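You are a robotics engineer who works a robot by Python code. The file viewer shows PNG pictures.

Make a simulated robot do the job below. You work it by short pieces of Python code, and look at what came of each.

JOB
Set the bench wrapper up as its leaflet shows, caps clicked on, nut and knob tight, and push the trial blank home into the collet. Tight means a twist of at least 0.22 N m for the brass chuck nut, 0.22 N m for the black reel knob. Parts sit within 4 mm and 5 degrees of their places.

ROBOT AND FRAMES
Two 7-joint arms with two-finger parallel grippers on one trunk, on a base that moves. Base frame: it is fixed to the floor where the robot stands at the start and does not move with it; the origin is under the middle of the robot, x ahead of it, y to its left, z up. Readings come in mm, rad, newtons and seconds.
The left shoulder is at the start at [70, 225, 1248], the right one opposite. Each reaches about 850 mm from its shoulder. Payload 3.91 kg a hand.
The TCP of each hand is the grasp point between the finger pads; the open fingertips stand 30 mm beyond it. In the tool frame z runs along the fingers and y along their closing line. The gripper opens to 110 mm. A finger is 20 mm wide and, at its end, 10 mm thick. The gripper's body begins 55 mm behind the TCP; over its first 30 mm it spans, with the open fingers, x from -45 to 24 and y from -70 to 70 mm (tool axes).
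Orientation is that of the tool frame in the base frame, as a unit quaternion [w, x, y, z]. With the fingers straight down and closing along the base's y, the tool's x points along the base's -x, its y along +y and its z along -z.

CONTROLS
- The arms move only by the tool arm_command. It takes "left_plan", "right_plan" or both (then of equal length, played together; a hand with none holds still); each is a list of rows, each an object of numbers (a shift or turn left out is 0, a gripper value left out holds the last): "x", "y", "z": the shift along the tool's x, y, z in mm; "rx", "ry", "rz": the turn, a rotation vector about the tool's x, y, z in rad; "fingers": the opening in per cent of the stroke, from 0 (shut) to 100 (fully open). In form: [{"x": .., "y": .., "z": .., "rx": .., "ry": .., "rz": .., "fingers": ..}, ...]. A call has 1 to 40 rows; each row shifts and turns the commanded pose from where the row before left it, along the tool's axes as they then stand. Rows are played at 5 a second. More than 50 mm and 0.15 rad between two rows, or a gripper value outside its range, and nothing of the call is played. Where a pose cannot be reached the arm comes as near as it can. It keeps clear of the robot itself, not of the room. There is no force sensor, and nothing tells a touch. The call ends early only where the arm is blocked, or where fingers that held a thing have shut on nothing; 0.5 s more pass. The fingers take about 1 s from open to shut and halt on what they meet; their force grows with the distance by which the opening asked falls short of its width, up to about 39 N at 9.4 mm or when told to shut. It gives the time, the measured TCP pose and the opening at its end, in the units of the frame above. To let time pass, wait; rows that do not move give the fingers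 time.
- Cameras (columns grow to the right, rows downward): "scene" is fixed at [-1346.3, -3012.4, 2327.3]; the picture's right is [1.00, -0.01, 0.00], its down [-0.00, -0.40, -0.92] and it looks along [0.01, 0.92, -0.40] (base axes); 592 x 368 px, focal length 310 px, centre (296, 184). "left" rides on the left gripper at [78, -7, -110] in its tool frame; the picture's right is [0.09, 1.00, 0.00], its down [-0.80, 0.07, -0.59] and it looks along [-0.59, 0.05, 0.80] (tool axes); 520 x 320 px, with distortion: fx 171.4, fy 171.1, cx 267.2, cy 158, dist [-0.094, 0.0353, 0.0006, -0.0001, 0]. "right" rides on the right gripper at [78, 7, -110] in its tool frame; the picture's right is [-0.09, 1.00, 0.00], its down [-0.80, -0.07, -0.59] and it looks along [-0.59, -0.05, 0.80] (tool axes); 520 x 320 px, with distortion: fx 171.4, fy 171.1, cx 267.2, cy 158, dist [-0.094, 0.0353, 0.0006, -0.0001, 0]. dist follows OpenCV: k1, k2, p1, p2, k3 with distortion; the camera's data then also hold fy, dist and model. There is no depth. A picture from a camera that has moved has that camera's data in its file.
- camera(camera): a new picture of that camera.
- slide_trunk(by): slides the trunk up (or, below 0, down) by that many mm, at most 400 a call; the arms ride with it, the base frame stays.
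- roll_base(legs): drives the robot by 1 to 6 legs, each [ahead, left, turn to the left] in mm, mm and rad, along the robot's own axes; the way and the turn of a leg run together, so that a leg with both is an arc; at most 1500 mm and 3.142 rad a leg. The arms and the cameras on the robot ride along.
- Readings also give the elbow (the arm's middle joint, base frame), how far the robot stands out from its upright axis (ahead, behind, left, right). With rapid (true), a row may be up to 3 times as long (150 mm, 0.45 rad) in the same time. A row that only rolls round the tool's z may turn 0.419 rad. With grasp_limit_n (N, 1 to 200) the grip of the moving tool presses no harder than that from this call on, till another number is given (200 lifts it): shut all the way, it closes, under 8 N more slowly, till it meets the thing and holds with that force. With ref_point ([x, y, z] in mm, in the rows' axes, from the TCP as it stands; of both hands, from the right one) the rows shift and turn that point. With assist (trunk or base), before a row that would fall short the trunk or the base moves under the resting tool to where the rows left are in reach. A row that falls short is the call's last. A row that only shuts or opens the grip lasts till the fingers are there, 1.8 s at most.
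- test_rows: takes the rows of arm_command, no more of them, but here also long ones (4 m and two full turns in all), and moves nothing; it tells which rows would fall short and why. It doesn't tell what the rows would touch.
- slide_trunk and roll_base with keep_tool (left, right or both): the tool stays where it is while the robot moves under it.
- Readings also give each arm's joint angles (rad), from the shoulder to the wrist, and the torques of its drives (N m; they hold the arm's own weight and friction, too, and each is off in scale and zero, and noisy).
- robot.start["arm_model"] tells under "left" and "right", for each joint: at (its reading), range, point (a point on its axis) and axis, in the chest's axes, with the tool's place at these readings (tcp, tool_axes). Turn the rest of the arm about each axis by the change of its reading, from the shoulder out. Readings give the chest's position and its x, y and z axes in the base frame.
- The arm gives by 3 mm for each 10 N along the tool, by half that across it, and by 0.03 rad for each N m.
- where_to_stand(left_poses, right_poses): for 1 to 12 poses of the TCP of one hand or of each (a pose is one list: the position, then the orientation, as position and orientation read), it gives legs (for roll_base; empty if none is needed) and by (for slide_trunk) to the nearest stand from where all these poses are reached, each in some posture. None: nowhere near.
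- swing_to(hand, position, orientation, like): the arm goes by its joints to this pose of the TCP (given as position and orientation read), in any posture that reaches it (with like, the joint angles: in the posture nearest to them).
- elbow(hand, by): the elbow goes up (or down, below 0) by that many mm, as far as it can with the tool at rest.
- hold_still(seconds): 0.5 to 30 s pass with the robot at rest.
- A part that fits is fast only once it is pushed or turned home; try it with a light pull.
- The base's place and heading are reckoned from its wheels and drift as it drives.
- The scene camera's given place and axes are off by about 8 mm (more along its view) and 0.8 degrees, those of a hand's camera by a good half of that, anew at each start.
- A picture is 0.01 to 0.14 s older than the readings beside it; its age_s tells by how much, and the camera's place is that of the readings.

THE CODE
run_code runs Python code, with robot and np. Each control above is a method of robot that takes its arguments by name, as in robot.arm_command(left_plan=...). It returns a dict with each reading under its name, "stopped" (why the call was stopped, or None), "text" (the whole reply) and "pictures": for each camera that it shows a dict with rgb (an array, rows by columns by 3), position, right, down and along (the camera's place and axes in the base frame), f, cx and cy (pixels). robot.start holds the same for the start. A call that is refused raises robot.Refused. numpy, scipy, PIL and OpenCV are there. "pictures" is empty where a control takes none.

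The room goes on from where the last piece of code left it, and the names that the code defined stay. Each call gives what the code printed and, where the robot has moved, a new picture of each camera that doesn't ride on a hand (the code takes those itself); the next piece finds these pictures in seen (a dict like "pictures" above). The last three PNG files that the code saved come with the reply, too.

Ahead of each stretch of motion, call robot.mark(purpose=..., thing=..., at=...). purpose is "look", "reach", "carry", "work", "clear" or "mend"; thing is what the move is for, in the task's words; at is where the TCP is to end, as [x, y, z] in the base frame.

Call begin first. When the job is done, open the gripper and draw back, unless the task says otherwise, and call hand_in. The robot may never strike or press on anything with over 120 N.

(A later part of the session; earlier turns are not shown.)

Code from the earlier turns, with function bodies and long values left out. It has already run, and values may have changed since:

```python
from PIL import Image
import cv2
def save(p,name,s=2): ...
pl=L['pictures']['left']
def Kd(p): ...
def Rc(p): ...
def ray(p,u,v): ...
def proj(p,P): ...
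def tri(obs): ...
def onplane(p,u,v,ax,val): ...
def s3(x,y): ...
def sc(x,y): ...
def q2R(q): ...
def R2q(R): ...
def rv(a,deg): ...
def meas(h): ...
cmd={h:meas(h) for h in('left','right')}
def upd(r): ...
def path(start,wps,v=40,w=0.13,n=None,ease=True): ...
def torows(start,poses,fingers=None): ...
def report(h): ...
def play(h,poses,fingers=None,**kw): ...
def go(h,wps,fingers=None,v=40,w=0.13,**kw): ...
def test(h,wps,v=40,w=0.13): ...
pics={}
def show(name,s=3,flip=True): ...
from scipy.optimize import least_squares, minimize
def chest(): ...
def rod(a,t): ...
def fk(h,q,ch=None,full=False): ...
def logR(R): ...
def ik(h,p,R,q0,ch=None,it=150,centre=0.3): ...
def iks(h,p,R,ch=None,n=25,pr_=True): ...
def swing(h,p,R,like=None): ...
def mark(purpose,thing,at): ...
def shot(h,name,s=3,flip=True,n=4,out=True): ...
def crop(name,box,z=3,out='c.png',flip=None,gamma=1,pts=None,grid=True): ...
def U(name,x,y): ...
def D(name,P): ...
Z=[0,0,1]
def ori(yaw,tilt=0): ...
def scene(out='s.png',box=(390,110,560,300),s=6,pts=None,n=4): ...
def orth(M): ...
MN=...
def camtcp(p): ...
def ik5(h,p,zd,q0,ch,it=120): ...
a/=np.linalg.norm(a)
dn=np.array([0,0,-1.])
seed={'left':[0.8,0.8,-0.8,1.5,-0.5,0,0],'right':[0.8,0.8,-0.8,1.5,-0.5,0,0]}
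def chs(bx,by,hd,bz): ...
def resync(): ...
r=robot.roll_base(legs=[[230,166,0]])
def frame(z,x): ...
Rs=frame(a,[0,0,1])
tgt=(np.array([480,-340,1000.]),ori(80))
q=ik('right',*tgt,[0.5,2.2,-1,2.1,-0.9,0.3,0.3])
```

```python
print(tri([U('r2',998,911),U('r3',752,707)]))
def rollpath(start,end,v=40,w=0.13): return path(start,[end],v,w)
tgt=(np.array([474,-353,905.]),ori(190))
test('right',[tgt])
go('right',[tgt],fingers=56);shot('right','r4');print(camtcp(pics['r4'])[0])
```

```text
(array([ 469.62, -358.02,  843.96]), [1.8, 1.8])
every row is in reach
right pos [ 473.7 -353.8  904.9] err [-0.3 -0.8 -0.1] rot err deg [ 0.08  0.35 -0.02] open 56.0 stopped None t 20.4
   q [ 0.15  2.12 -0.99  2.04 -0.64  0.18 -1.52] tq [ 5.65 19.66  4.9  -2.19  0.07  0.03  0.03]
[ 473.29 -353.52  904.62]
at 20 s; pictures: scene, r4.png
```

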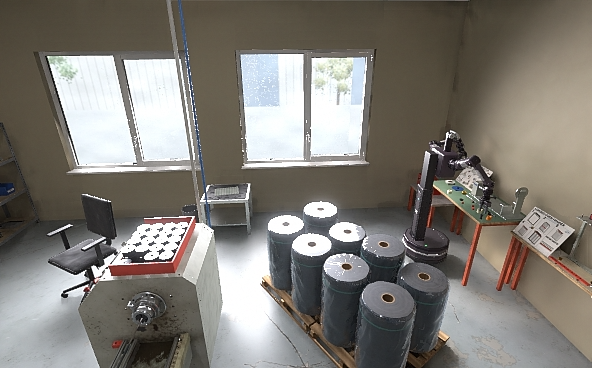

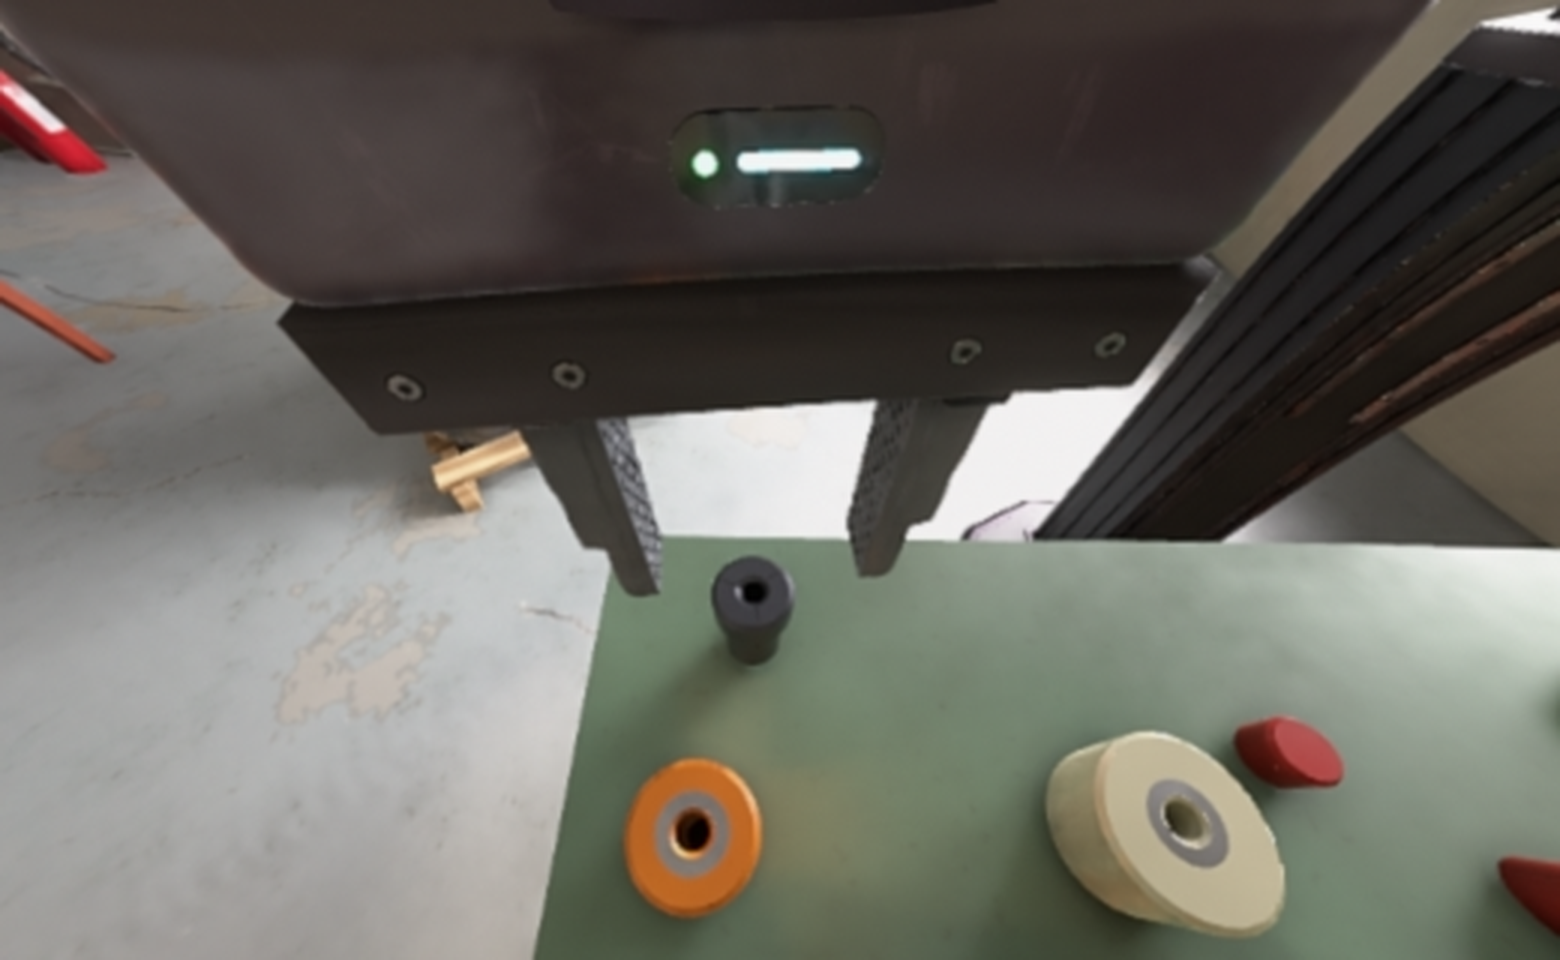

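```python
OBS={
'l0':{'tc':(349,312),'collet':(402,376),'orange':(421,430),'cap1':(743,378),'cap2':(670,430),'knob':(807,399),'w1':(1002,390),'nut':(939,503),'bl_r':(446,473),'bl_l':(878,485),'s1':(834,540),'tc2':(1354,341)},
'r0':{'tc':(731,253),'collet':(799,302),'orange':(795,361),'cap1':(1109,260),'cap2':(1029,327),'cap3':(981,304),'knob':(1170,274),'w1':(1391,217),'w2':(925,341),'nut':(1280,365),'bl_r':(808,407),'bl_l':(1225,352),'s1':(1160,425),'s2':(811,469),'flange':(1406,347)},
'l2':{'nut':(793,681),'w1':(963,830),'w2':(1048,536),'knob':(1006,667),'flange':(677,790),'cap3':(1047,580),'cap2':(1006,588),'cap1':(1045,648),'bl_l':(877,650),'s1':(803,600),'tc':(1148,538)},
'r2':{'collet':(998,911),'orange':(978,811),'w2':(824,847),'cap3':(752,890),'cap2':(686,856),'knob':(511,944),'nut':(353,800),'flange':(190,835),'s1':(496,707),'s2':(920,645),'s3':(873,504),'bl_l':(431,826),'bl_r':(950,744),'p3':(783,504),'tc3':(890,473)},
'l3':{'nut':(1148,722),'flange':(1143,855),'knob':(1338,705),'cap1':(1352,684),'cap2':(1254,613),'cap3':(1289,604),'s1':(1078,630),'bl_l':(1201,684)},
'r3':{'collet':(752,707),'orange':(892,695),'w2':(786,481),'cap3':(725,443),'s2':(1128,618),'s3':(1340,529),'tc':(699,898),'bl_r':(985,649),'p3':(1242,313),'tc3':(1466,563)},
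'r4':{'collet':(753,592),'orange':(692,833),'w2':(1187,822),'cap3':(1289,752)}}
def refine(name,key,xy):
    p=pics[name];a=p['rgb'].astype(float)
    if p.get('flip'):a=a[::-1,::-1]
    x,y=xy[0]/3-.5,xy[1]/3-.5;Y,X=np.mgrid[:320,:520]
    if key.startswith('cap'):
        red=a[...,0]-a[...,1]; m=(red>15).astype(np.uint8);n,lab=cv2.connectedComponents(m);m=lab==lab[int(round(y)),int(round(x))]
        md=cv2.dilate(m.astype(np.uint8),np.ones((3,3)))>0
        w=np.clip((red+15)/60,0,1)*md
    elif key in('s1','s2','s3'):
        g=a.mean(2);d=np.hypot(X-x,Y-y);w=np.clip(np.median(g[(d>3)&(d<5)])*0.93-g,0,None)*(d<3.8)
    else: return xy
    return (((w*X).sum()/w.sum()+.5)*3,((w*Y).sum()/w.sum()+.5)*3)
for n in OBS:
    for k in OBS[n]: OBS[n][k]=refine(n,k,OBS[n][k])
def sheet(items,out,half=24,z=4,cols=8):
    T=[]
    for n,k,(x,y) in items:
        im=crop(n,(x-half,y-half,x+half+.01,y+half+.01),z,None,grid=False)[:2*half*z,:2*half*z].copy()
        c=half*z;cv2.drawMarker(im,(c,c),(0,255,255),cv2.MARKER_CROSS,9,1);cv2.putText(im,n+' '+k,(2,12),0,0.45,(255,0,255),1);T.append(im)
    while len(T)%cols:T.append(np.zeros_like(T[0]))
    Image.fromarray(np.vstack([np.hstack(T[i:i+cols]) for i in range(0,len(T),cols)])).save(out)
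it=[(n,k,v) for n in OBS for k,v in OBS[n].items() if not k.startswith('cap') and k not in('s1','s2','s3')]
sheet(it,'a.png')
crop('r3',(500,490,1000,620),3,'b.png',gamma=.7);crop('r4',(580,490,940,690),4,'c.png',gamma=.7);
```

```text
at 20 s; pictures: a.png, b.png, c.png
```

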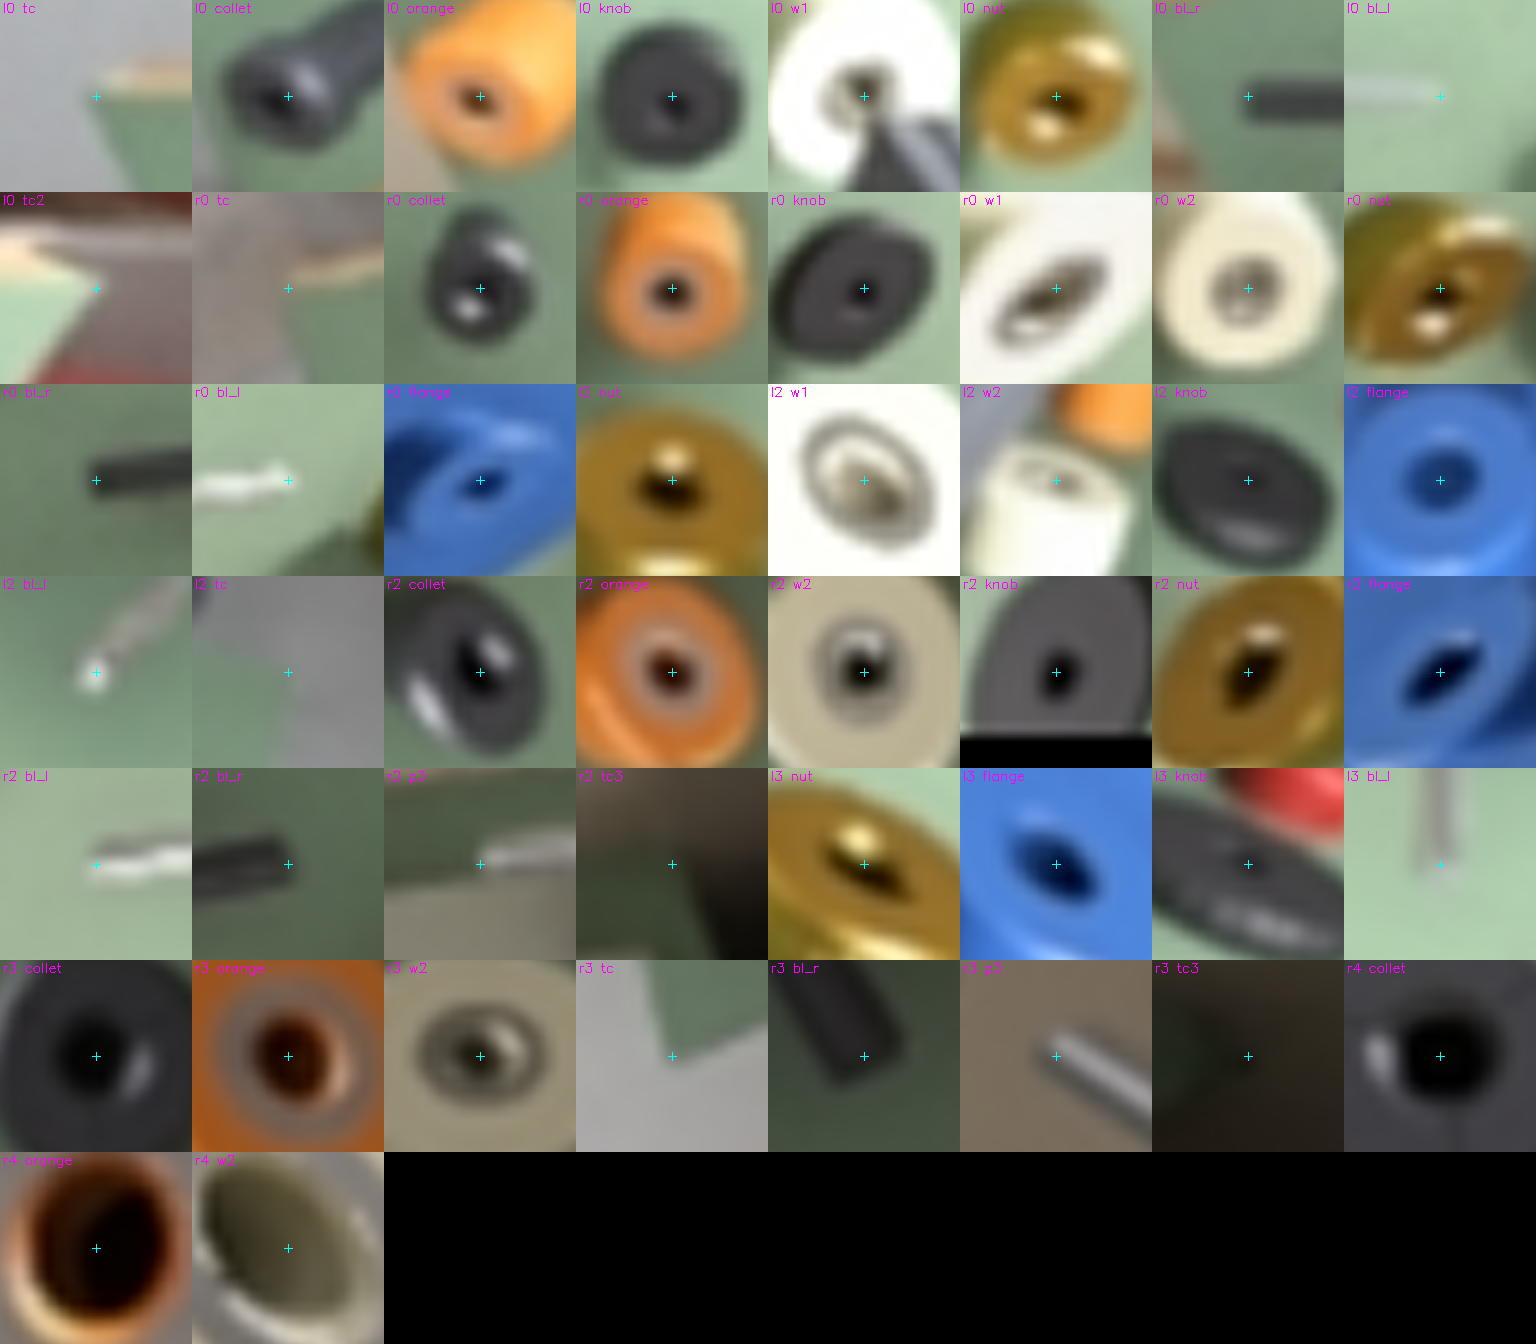

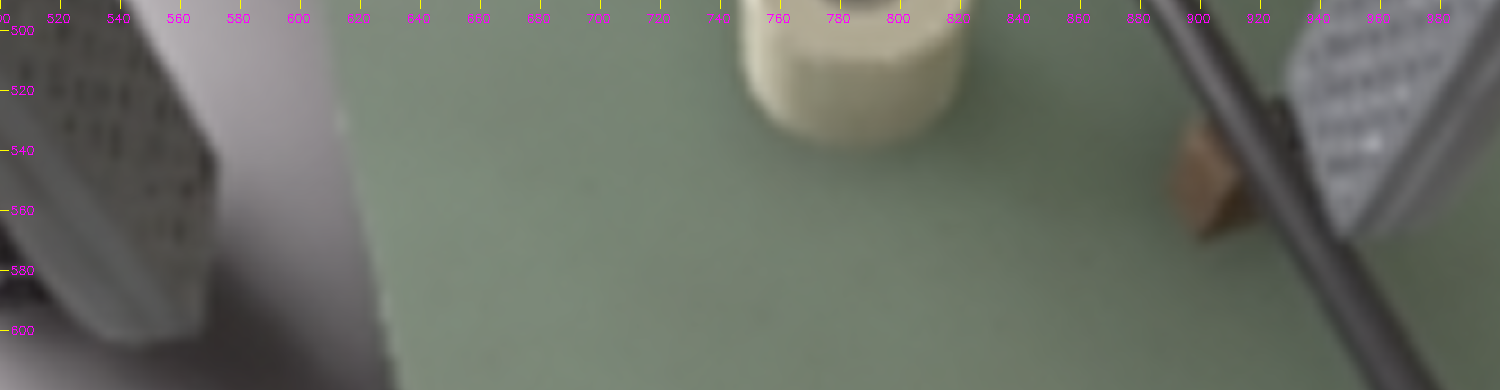

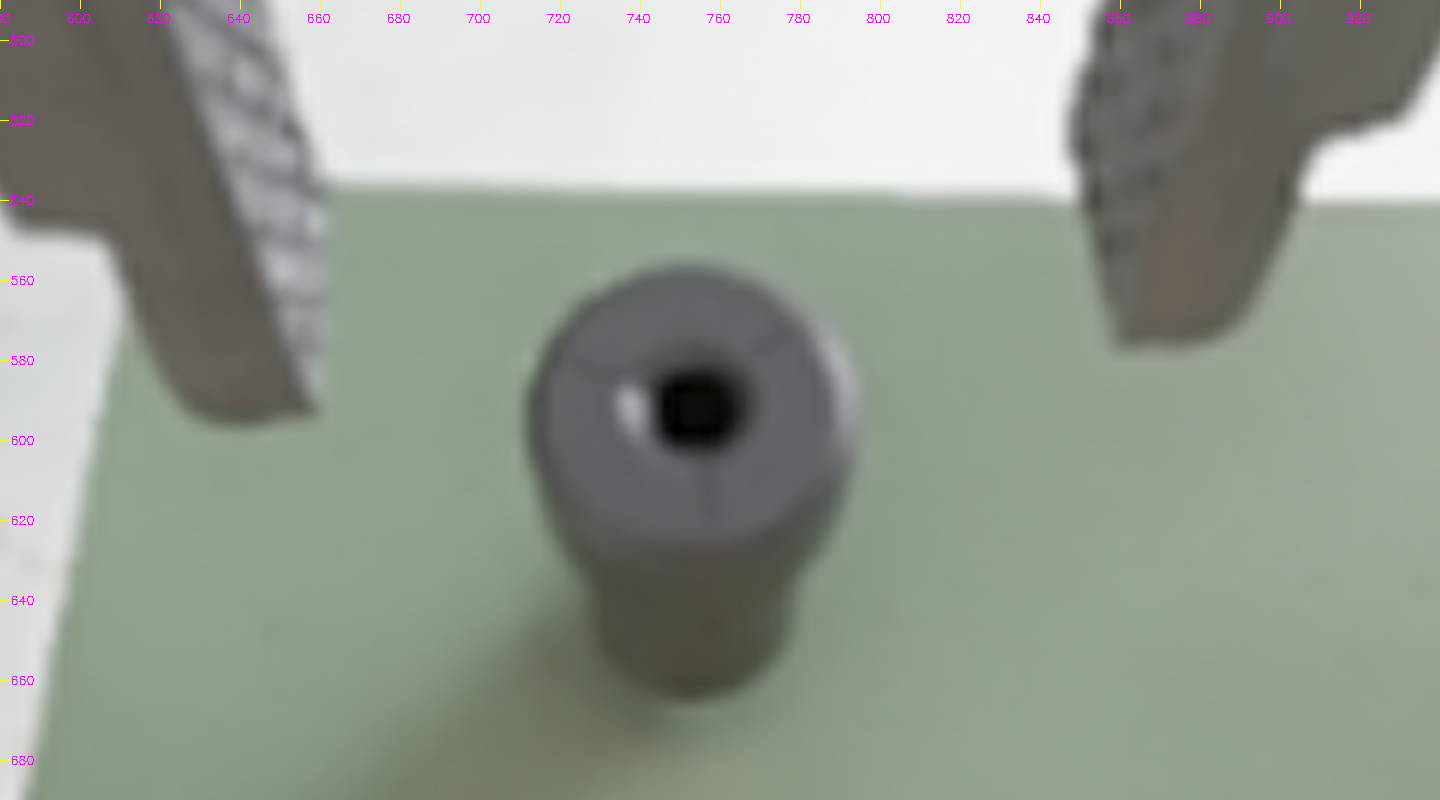

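```python
def adj(n,k,dx,dy): OBS[n][k]=(OBS[n][k][0]+dx,OBS[n][k][1]+dy)
adj('l0','tc',-3,0);adj('l0','collet',-3,1);adj('l0','orange',-1,1.5);adj('l0','knob',0,3);adj('l0','nut',0,3);adj('l0','bl_r',-1,1.5);adj('l0','bl_l',1,-1);del OBS['l0']['w1']
adj('r0','tc',-2,0);adj('r0','collet',0,1);adj('r0','orange',0,1);adj('r0','knob',-1,1);adj('r0','w1',-1.5,3);adj('r0','w2',0,1);adj('r0','nut',0,3);adj('r0','flange',1,1.5)
adj('l2','w1',1,.5);adj('l2','w2',-1.5,-.5);adj('r2','collet',1,-1);adj('r2','orange',-.5,-1);adj('r2','w2',0,-.5);adj('r2','nut',1.5,-1);adj('r2','knob',1,0);adj('r2','p3',0,-1);adj('r2','tc3',2,-7);del OBS['r3']['tc3']
adj('r3','tc',0,2);adj('r3','bl_r',2,1);adj('r3','p3',-2,-1);adj('r3','orange',1,0);adj('r4','w2',-2,0)
FING={'r3':[(1,1,567,601),(-1,1,573,543),(1,-1,947,569),(-1,-1,929,514)],'r4':[(1,1,660,594),(-1,1,663,540),(1,-1,859,577),(-1,-1,847,522)],
      'l1':[(1,1,556,565),(-1,1,573,513),(1,-1,928,597),(-1,-1,922,540)]}
STAND={n:(0 if n in('l0','r0','l1','l2','r1') else 1) for n in pics};cur_stand=1
K0,d0=Kd(pl)
def pj(c):
    x=c[...,0]/c[...,2];y=c[...,1]/c[...,2];r2=x*x+y*y;k=1+d0[0]*r2+d0[1]*r2*r2
    return np.stack([K0[0,0]*(x*k+2*d0[2]*x*y+d0[3]*(r2+2*x*x))+K0[0,2],K0[1,1]*(y*k+d0[2]*(r2+2*y*y)+2*d0[3]*x*y)+K0[1,2]],-1)
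def expR(v): return cv2.Rodrigues(np.array(v,float))[0]
def rawtcp(n):
    p=pics[n]
    if 'raw' not in p:
        A=camtcp(p);B=p['tcp'];p['camtcp']=A;p['raw']=((A[0]+B[0])/2,orth(A[1]+B[1]))
    return p['raw']
MC={h:MN[h] for h in MN}
def setcam(n,P,R):
    p=pics[n];t,Rm=MC[p['hand']];C=R@Rm;p['position']=P+R@t;p['right'],p['down'],p['along']=C.T;p['est']=(P,R)
PT={}
def BA(verbose=True,sp=0.6,sr=0.09,extra=None):
    names=[n for n in OBS];cnt={}
    for n in names:
        rawtcp(n);STAND.setdefault(n,cur_stand)
        for k in OBS[n]:cnt[k]=cnt.get(k,0)+1
    ks=[k for k in cnt if cnt[k]>1]
    X0=np.array([PT[k] if k in PT else tri([U(n,*OBS[n][k][:2]) for n in names if k in OBS[n]])[0] for k in ks])
    sts=sorted({STAND[n] for n in names}-{cur_stand})
    i1=14;i2=i1+6*len(names);i3=i2+3*len(sts)
    dat={n:([ks.index(k) for k in OBS[n] if k in ks],np.array([U(n,*OBS[n][k][:2])[1:] for k in OBS[n] if k in ks]),np.array([(OBS[n][k][2] if len(OBS[n][k])>2 else 0.4) for k in OBS[n] if k in ks])) for n in names}
    def unpack(x):
        M={h:(MN[h][0]+x[6*i:6*i+3],expR(x[6*i+3:6*i+6]/57.3)@MN[h][1]) for i,h in enumerate(('left','right'))};T={}
        for i,n in enumerate(names):
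            P,R=pics[n]['raw'];d=x[i1+6*i:i1+6*i+6];P=P+d[:3];R=expR(d[3:]/57.3)@R
            if STAND[n]!=cur_stand:
                j=sts.index(STAND[n]);s=x[i2+3*j:i2+3*j+3];Q=expR([0,0,s[2]/57.3]);P=Q@P+[s[0],s[1],0];R=Q@R
            T[n]=(P,R)
        return M,T,x[i3:].reshape(-1,3)
    def res(x,det=False):
        M,T,X=unpack(x);out=[];dd={}
        for n in names:
            t,Rm=M[pics[n]['hand']];P,R=T[n];idx,uv,sg=dat[n]
            e=pj((X[idx]-(P+R@t))@(R@Rm))-uv;out.append((e/sg[:,None]).ravel());dd[n]={ks[i]:np.round(v,1).tolist() for i,v in zip(idx,e) if np.abs(v).max()>0.7}
        for n in FING:
            t,Rm=M[pics[n]['hand']]
            e=np.array([pj((np.array([sx*(9+x[12]),sy*pics[n]['open']/2,30+x[13]])-t)@Rm)-U(n,u,v)[1:] for sx,sy,u,v in FING[n]]);out.append(e.ravel()/0.6);dd['F'+n]=np.round(e,1).tolist()
        if det:return dd
        out+= [x[:12]/np.tile([4,4,4,.5,.5,.5],2),x[12:14]/[1.5,1.0],x[i1:i2]/np.tile([sp]*3+[sr]*3,len(names)),x[i2:i3]/np.tile([6,6,.5],len(sts))]
        if extra: out.append(extra(dict(zip(ks,X))))
        return np.concatenate(out)
    s=least_squares(res,np.r_[np.zeros(i3),X0.ravel()],loss='soft_l1',f_scale=2,x_scale='jac')
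    M,T,X=unpack(s.x);MC.update(M);PT.update(dict(zip(ks,X)))
    sd=np.sqrt(np.diag(np.linalg.inv(s.jac.T@s.jac)))
    for n in pics: setcam(n,*(T[n] if n in T else rawtcp(n)))
    print('cost',2*s.cost,'n',len(s.fun)-len(s.x));print('L',s.x[:6],sd[:6]);print('R',s.x[6:12],sd[6:12],'fing',s.x[12:14]);print('stands',s.x[i2:i3])
    if verbose:
        for i,n in enumerate(names):print(n,s.x[i1+6*i:i1+6*i+6])
        print(res(s.x,True))
        for i,k in enumerate(ks):print(k,X[i],sd[i3+3*i:i3+3*i+3])
    return s
s=BA()
```

```text
cost 63.37481937411034 n 115
L [-3.61 -4.12  3.06  0.18 -0.02 -0.11] [0.58 0.45 1.19 0.12 0.17 0.13]
R [-6.04 -0.17  4.88 -0.09  0.21  0.27] [0.52 0.41 1.07 0.1  0.12 0.1 ] fing [ 0.39 -0.5 ]
stands [-1.74 -0.78 -0.05]
l0 [ 0.07  0.06  0.03 -0.01  0.01  0.01]
r0 [ 0.07  0.02  0.08  0.03 -0.03 -0.01]
l2 [-0.16 -0.09 -0.08 -0.    0.02 -0.03]
r2 [-0.13 -0.19 -0.03 -0.02  0.03 -0.01]
l3 [ 0.12  0.06 -0.03 -0.   -0.02  0.03]
r3 [-0.06 -0.17  0.05 -0.01 -0.01  0.01]
r4 [ 0.09  0.31 -0.01  0.01 -0.    0.01]
{'l0': {'bl_l': [-1.0, 0.4], 's1': [0.4, -1.7]}, 'r0': {}, 'l2': {}, 'r2': {}, 'l3': {}, 'r3': {}, 'r4': {}, 'Fr3': [[0.1, -0.1], [-0.3, -0.2], [-0.0, 0.2], [-0.1, -0.4]], 'Fr4': [[-0.7, 0.0], [0.1, 1.0], [0.6, -0.0], [0.7, -0.1]], 'Fl1': [[0.2, 0.0], [-0.3, 0.0], [-0.0, 0.1], [-0.0, -0.2]]}
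tc [ 426.63 -424.94  798.58] [0.8  0.75 2.27]
collet [ 472.13 -354.94  847.62] [0.6  0.55 1.6 ]
orange [ 543.79 -366.38  834.24] [0.56 0.56 1.93]
cap1 [465.24 -16.72 807.75] [0.89 1.2  1.55]
cap2 [534.23 -95.58 808.25] [0.82 1.   1.68]
knob [482.76  51.36 817.05] [0.85 1.08 1.41]
nut [602.27 218.7  827.85] [0.98 1.11 1.32]
bl_r [ 603.35 -358.3   832.18] [0.96 0.71 2.06]
bl_l [574.24 137.51 831.04] [0.95 1.17 1.38]
s1 [682.56 104.59 811.21] [1.08 1.19 1.61]
cap3 [ 504.02 -154.16  808.08] [0.62 0.93 1.52]
w1 [442.53 242.72 835.02] [1.11 1.28 1.44]
w2 [ 531.29 -221.02  834.63] [0.56 0.88 1.61]
s2 [ 711.26 -362.7   810.14] [1.76 0.85 2.74]
flange [587.67 350.69 832.86] [1.02 1.08 1.3 ]
s3 [ 912.89 -349.71  805.13] [3.81 1.22 3.34]
p3 [ 852.07 -219.14  909.65] [2.19 1.23 2.14]
at 20 s; pictures: none, as the robot has not moved
```

```python
from scipy.ndimage import map_coordinates, gaussian_filter
def camof(n,tool=False):
    p=pics[n]
    return MC[p['hand']] if tool else (p['position'],Rc(p))
def basis(ax):
    ax=np.array(ax,float);ax/=np.linalg.norm(ax);u=np.cross(ax,[1,0,0.]) if abs(ax[0])<.9 else np.cross(ax,[0,1.,0]);u/=np.linalg.norm(u);return ax,u,np.cross(ax,u)
def mpts(o,ax,prof,spec):
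    ax,u,v=basis(ax);prof=np.array(prof,float);i=spec[:,0].astype(int);f=spec[:,1];j=np.minimum(i+1,len(prof)-1)
    sr=prof[i]*(1-f[:,None])+prof[j]*f[:,None];th=spec[:,2]
    return o+sr[:,:1]*ax+sr[:,1:]*(np.cos(th)[:,None]*u+np.sin(th)[:,None]*v)
def silspec(n,o,ax,prof,tool=False,rings=(),nsil=None,N=48):
    c,C=camof(n,tool);th=np.arange(N)*2*np.pi/N;o=np.array(o,float);axn,u,v=basis(ax)
    P=lambda sp:pj((mpts(o,ax,prof,np.array(sp,float))-c)@C)
    cir=[P([(i,0,t) for t in th]) for i in range(len(prof))];ns=len(prof) if nsil is None else nsil
    hulls=[cv2.convexHull(np.vstack(cir[i:i+2]).astype(np.float32)) for i in range(ns-1)]
    cand=[(i,0,t) for i in range(len(prof)) if i<ns or i in rings for t in th];tang=[(i,0,t+.01) for i,_,t in cand];ring=[i in rings for i,_,t in cand]
    d=c-o;s0=d@axn;rho=np.hypot(d@u,d@v);t0=np.arctan2(d@v,d@u)
    for i in range(ns-1):
        (s1,r1),(s2,r2)=prof[i],prof[i+1]
        if abs(s2-s1)<1.6:continue
        k=(r1+(r2-r1)*(s0-s1)/(s2-s1))/rho
        if abs(k)>=1:continue
        m=int(max(1,np.linalg.norm(cir[i].mean(0)-cir[i+1].mean(0))/1.2))
        for sg in(1,-1):
            for f in(np.arange(m)+.5)/m: cand.append((i,f,t0+sg*np.arccos(k)));tang.append((i,f+.01,t0+sg*np.arccos(k)));ring.append(False)
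    cand=np.array(cand);uv=P(cand);t=P(tang)-uv;nn=np.c_[t[:,1],-t[:,0]];nn/=np.linalg.norm(nn,axis=1)[:,None]+1e-12
    cen=pj((mpts(o,ax,[(s,0) for s,r in prof],cand)-c)@C);nn*=np.sign(((uv-cen)*nn).sum(1))[:,None]
    keep=[k for k in range(len(cand)) if ring[k] or all(cv2.pointPolygonTest(h,tuple(map(float,uv[k]+0.15*nn[k])),False)<0 for h in hulls)]
    return cand[keep],uv[keep],nn[keep]
def handmask(n,grow=2.0):
    p=pics[n];t,Rm=MC[p['hand']];m=np.zeros((320,520),np.uint8);o=p.get('open',110)/2
    for sy in(1,-1):
        for z0,z1,th in((-55,30,11),(-55,6,19)):
            B=np.array([(x,sy*(o+y),z) for x in(-10,10) for y in(0,th) for z in(z0,z1)]);cv2.fillConvexPoly(m,np.round(cv2.convexHull(pj((B-t)@Rm).astype(np.float32))).astype(np.int32),1)
    m[176:]=1
    return cv2.distanceTransform(1-m,cv2.DIST_L2,3)<=grow
def edges(n,uv,nn,rad=2.5,thr=4):
    a=pics[n]['rgb'].astype(float);ts=np.arange(-rad-.5,rad+.51,.125)
    Q=uv[:,None]+ts[None,:,None]*nn[:,None]
    if 'spl' not in pics[n]:
        from scipy.ndimage import spline_filter
        pics[n]['spl']=[spline_filter(a[...,k]) for k in range(3)]
    I=np.stack([map_coordinates(pics[n]['spl'][k],[Q[...,1],Q[...,0]],order=3,prefilter=False,mode='mirror') for k in range(3)],-1)
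    g=I[:,8:]-I[:,:-8];lum=g.mean(-1,keepdims=True);G=np.sqrt((lum[...,0])**2+2*((g-lum)**2).sum(-1));tt=ts[4:-4]
    pk=np.zeros_like(G,bool);pk[:,1:-1]=(G[:,1:-1]>=G[:,2:])&(G[:,1:-1]>=G[:,:-2])
    sc_=G*pk*np.exp(-tt**2/(2*(rad*.8)**2));k=sc_.argmax(1);gm=(G*pk)[np.arange(len(k)),k]
    return uv+tt[k][:,None]*nn,np.clip(gm/20,0,1)*(gm>thr)
def disp(n,uv):
    uv=(np.array(uv)+.5)*3
    return np.array([1560,960])-uv if pics[n].get('flip') else uv
def fit(views,model,x0,sig,tool=False,rings=(),nsil=None,rads=(3,2,1.5,1.2),out='fit.png',mask=None,z=None,gamma=.8,hm=True):
    x0=np.array(x0,float);x=x0.copy();sig=np.array(sig,float)
    for rad in rads:
        Dd=[]
        for n in views:
            sp,uv,nn=silspec(n,*model(x),tool,rings,nsil)
            ok=(uv[:,0]>2)&(uv[:,0]<517)&(uv[:,1]>2)&(uv[:,1]<317);sp,uv,nn=sp[ok],uv[ok],nn[ok]
            ok=~handmask(n)[np.round(uv[:,1]).astype(int),np.round(uv[:,0]).astype(int)] if hm else np.ones(len(uv),bool)
            if mask: ok&=mask(n,sp,disp(n,uv))
            sp,uv,nn=sp[ok],uv[ok],nn[ok];e,w=edges(n,uv,nn,rad);Dd.append((n,sp,e,nn,w))
        def res(x):
            o,ax,prof=model(x);R=[]
            for n,sp,e,nn,w in Dd:
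                c,C=camof(n,tool);R.append(((pj((mpts(np.array(o,float),ax,prof,sp)-c)@C)-e)*nn).sum(1)*w/.5)
            return np.concatenate(R+[(x-x0)/sig])
        s=least_squares(res,x,loss='soft_l1',f_scale=.6);x=s.x
    print('fit',x,'sd',np.sqrt(np.diag(np.linalg.pinv(s.jac.T@s.jac))),'rms px %.2f'%(.5*np.sqrt(np.mean(s.fun[:-len(x)]**2))))
    if out:
        T=[]
        for n,sp,e,nn,w in Dd:
            d=disp(n,silspec(n,*model(x),tool,rings,nsil,N=72)[1]);cx,cy=(d.min(0)+d.max(0))/2;hf=(d.max(0)-d.min(0)).max()/2+18;S=z or (700 if len(views)<3 else 500);zz=S/(2*hf)
            im=crop(n,(cx-hf,cy-hf,cx+hf+.5,cy+hf+.5),zz,None,gamma=gamma)[:S,:S].copy()
            for pts,col in((d,(0,255,255)),(disp(n,e[w>0]),(255,0,0))):
                for q in pts:cv2.circle(im,(int((q[0]-cx+hf)*zz*8),int((q[1]-cy+hf)*zz*8)),9,col,-1,cv2.LINE_AA,3)
            T.append(im)
        while len(T)>3 and len(T)%3:T.append(np.zeros_like(T[0]))
        Image.fromarray(np.hstack(T) if len(T)<=3 else np.vstack([np.hstack(T[i:i+3]) for i in range(0,len(T),3)])).save(out)
    return x
xc=fit(['r2','r3','r4','l2','l3'],lambda x:(x[:3],dn,[(0,x[3]-1),(1,x[3]),(x[4],x[3]),(x[4]+2,x[5]),(x[6]-1.5,x[5]),(x[6],x[5]-1.5)]),[*PT['collet'],12.5,12,9,48],[3,3,3,2,4,2,3],out='a.png')
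xo=fit(['r2','r3','r4'],lambda x:(x[:3],dn,[(0,x[3]-1.5),(1.5,x[3]),(x[4]-1.5,x[3]),(x[4],x[3]-1.5),(0,x[5])]),[*PT['orange'],20,35,11],[3,3,3,2,4,2],rings=(4,),nsil=4,out='b.png')
xw=fit(['r2','r3','r4'],lambda x:(x[:3],dn,[(0,x[3]-1.5),(1.5,x[3]),(x[4]-1.5,x[3]),(x[4],x[3]-1.5),(0,x[5])]),[*PT['w2'],23,35,10],[3,3,3,2,4,2],rings=(4,),nsil=4,out='c.png')
```

```text
fit [ 472.7  -355.13  848.63   13.88   11.37   10.72   48.49] sd [0.1  0.09 0.3  0.1  0.74 0.12 0.48] rms px 0.30
fit [ 543.7  -366.37  834.64   19.86   35.21   10.9 ] sd [0.06 0.06 0.38 0.07 1.12 0.06] rms px 0.21
fit [ 531.01 -220.4   834.14   24.98   35.26   10.82] sd [0.05 0.18 0.26 0.07 0.39 0.06] rms px 0.23
at 20 s; pictures: a.png, b.png, c.png
```

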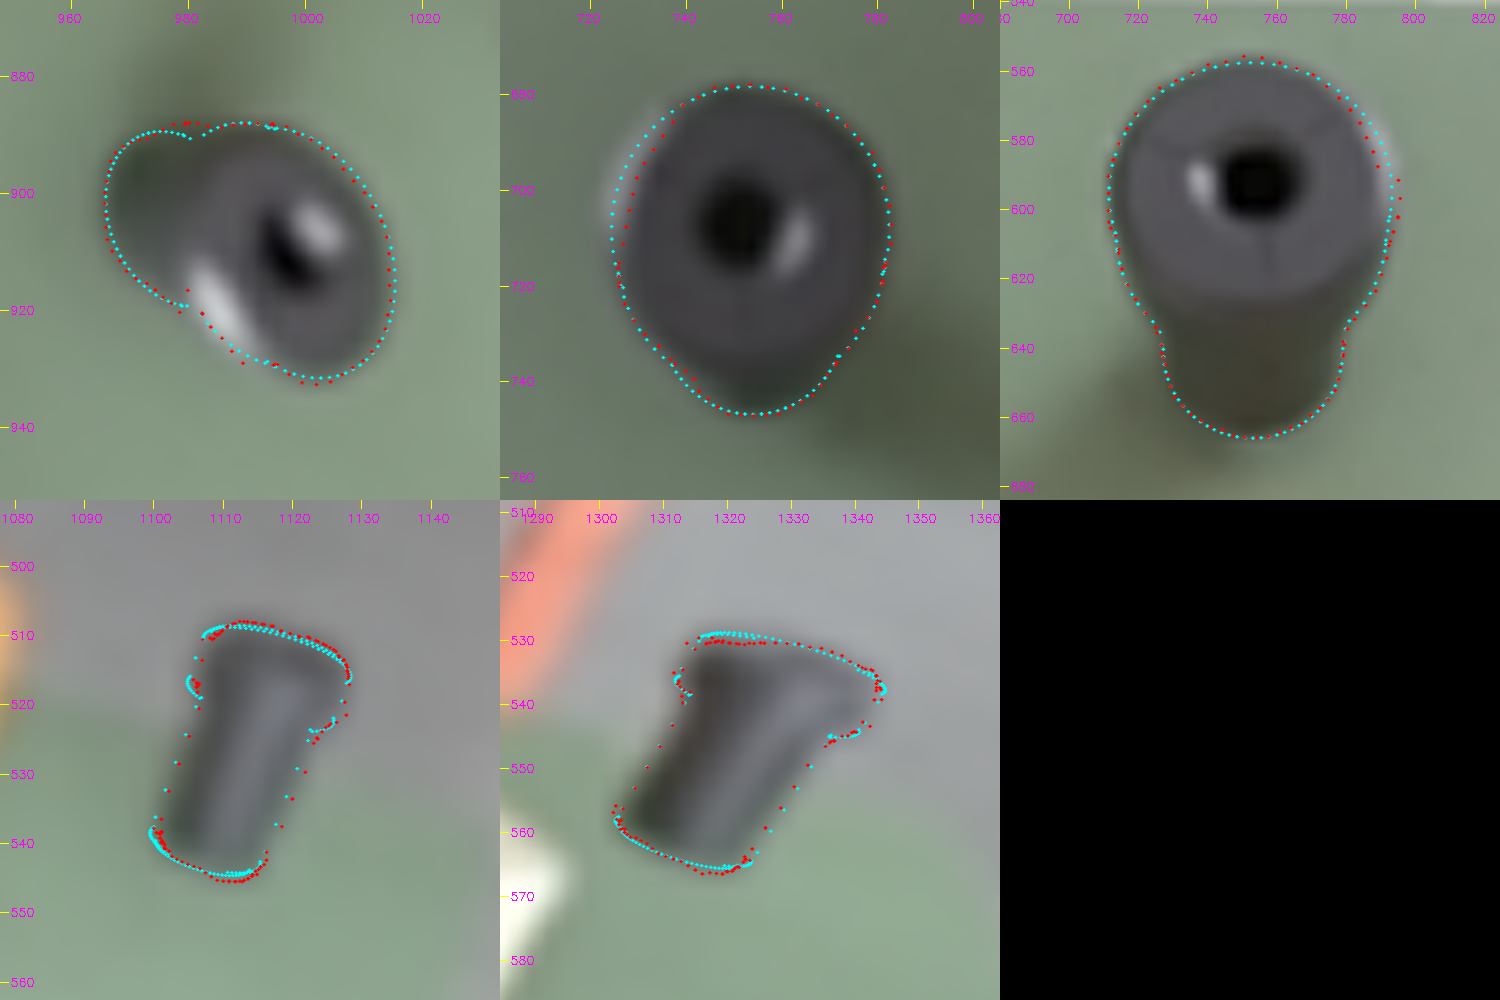

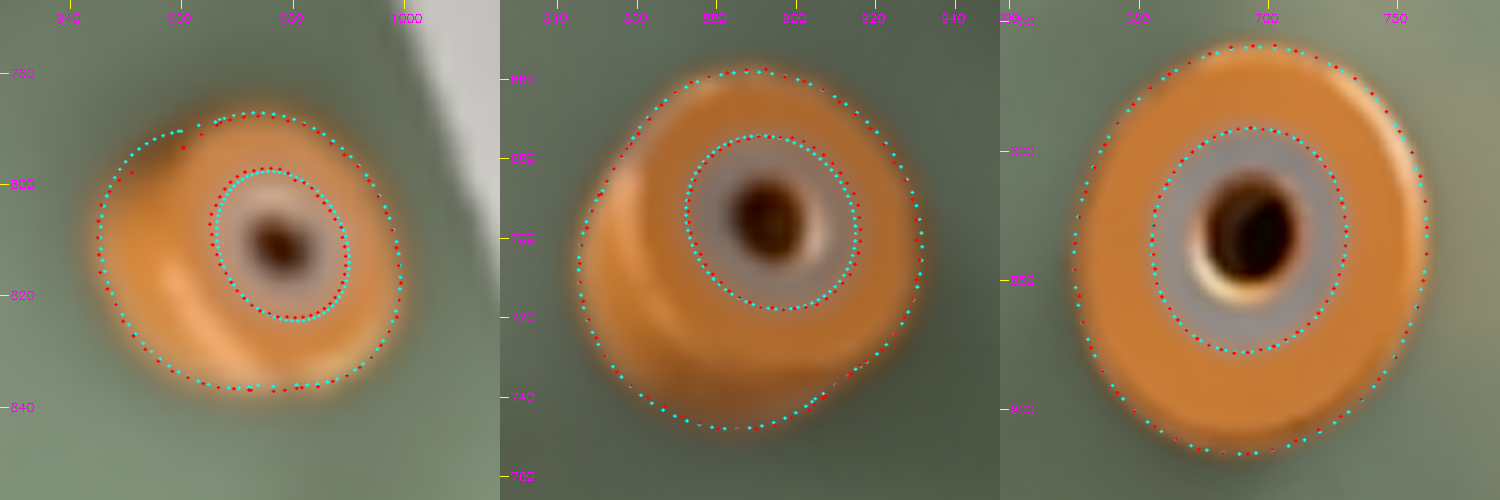

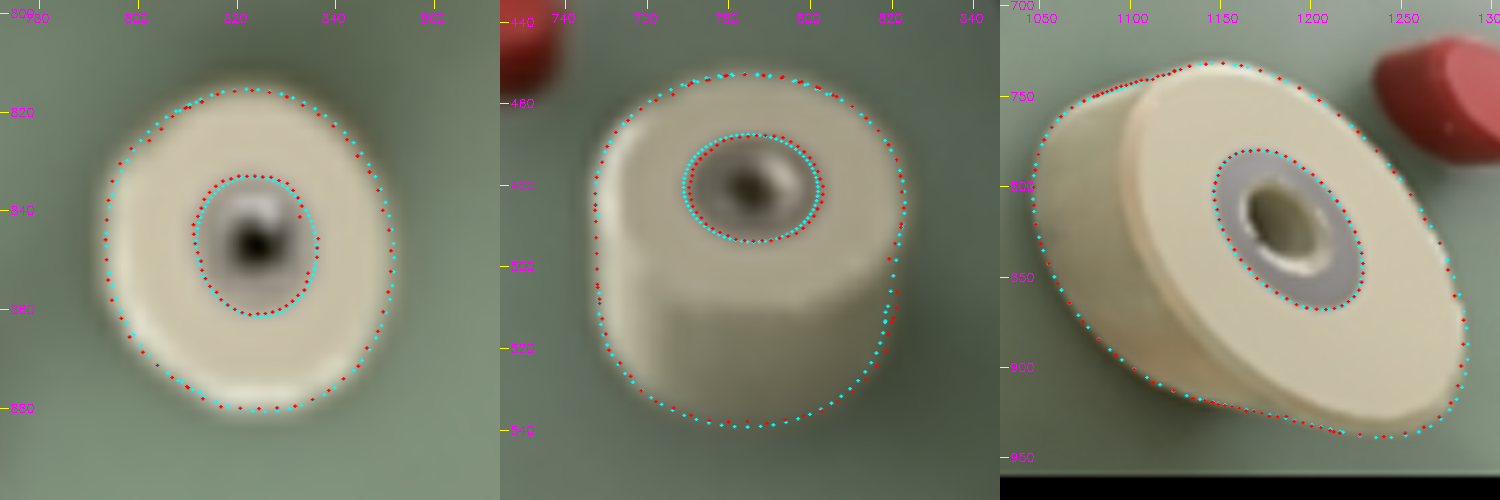

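```python
P,R=pics['r4']['est'];print(P,np.degrees(logR(R@cmd['right'][1].T)))
tgt=(np.array([472.9,-354.9,867.7]),ori(190))
mark('reach','collet',tgt[0])
ps_=path(cmd['right'],[tgt],v=16)
play('right',ps_+[tgt],fingers={-1:0},grasp_limit_n=30)
shot('right','r5');setcam('r5',*rawtcp('r5'));print(rawtcp('r5')[0])
colp=[(0,12.9),(1,13.9),(11.5,13.9),(13.4,10.75),(47,10.75),(48.5,9.25)]
xh=fit(['r5'],lambda x:(x[:3],[x[3],x[4],1],colp),[0,0,19,0,0],[3,3,1.0,.01,.01],tool=True,out='a.png')
```

```text
[ 473.59 -353.35  904.75] [0.1  0.33 0.05]
right pos [ 472.1 -355.1  867. ] err [-0.8 -0.2 -0.7] rot err deg [ 0.22  0.13 -0.13] open 28.2 stopped None t 23.3
   q [ 0.11  2.02 -1.01  1.98 -0.61  0.12 -1.54] tq [ 5.2  19.97  5.36 -2.19 -0.03  0.15 -0.09]
[ 472.04 -354.39  867.66]
fit [ 0.65  0.26 19.2  -0.01  0.  ] sd [0.54 0.24 0.74 0.01 0.01] rms px 0.18
at 23 s; pictures: scene, r5.png, a.png
```

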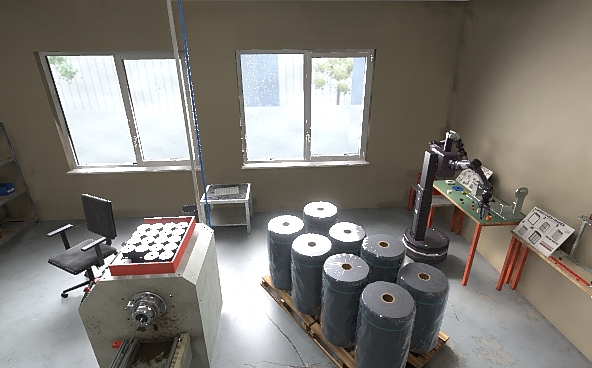

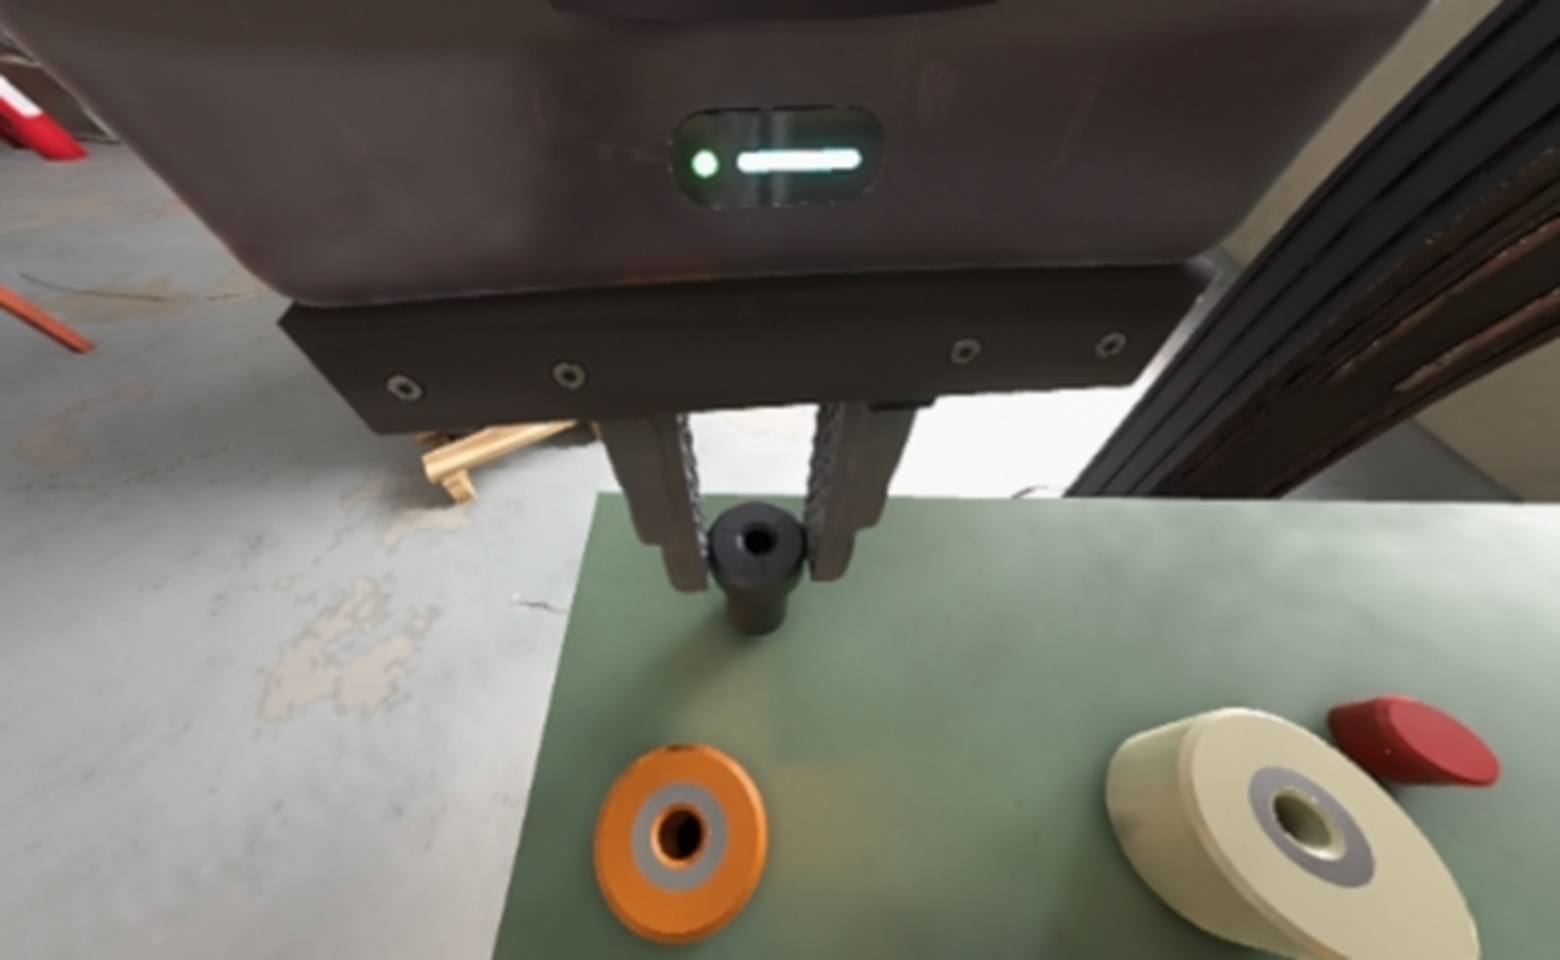

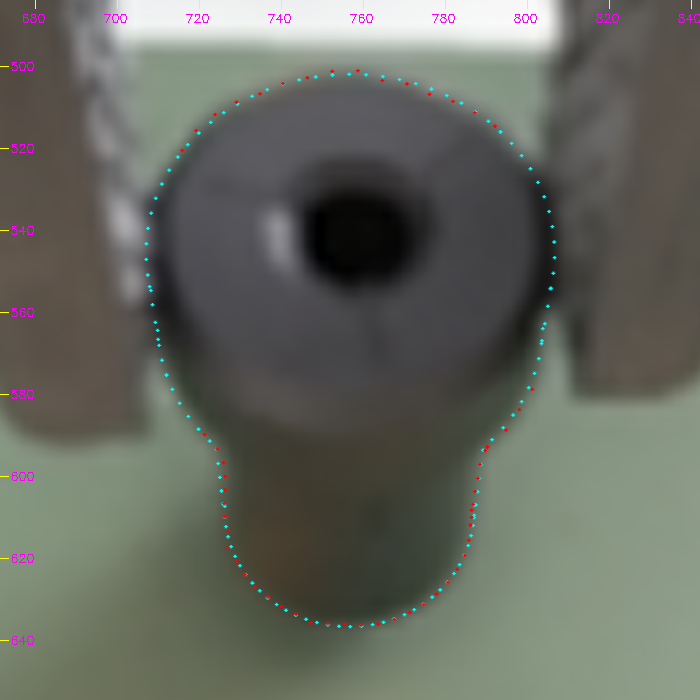

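```python
print(tri([U('r2',468,630),U('r0',1186,500)]))
crop('r2',(360,560,520,720),6,'a.png');crop('r0',(1140,440,1300,570),6,'b.png');crop('r2',(750,390,930,680),4,'c.png');
```

```text
(array([733.49, 101.08, 905.46]), [0.9, 0.9])
at 23 s; pictures: a.png, b.png, c.png
```

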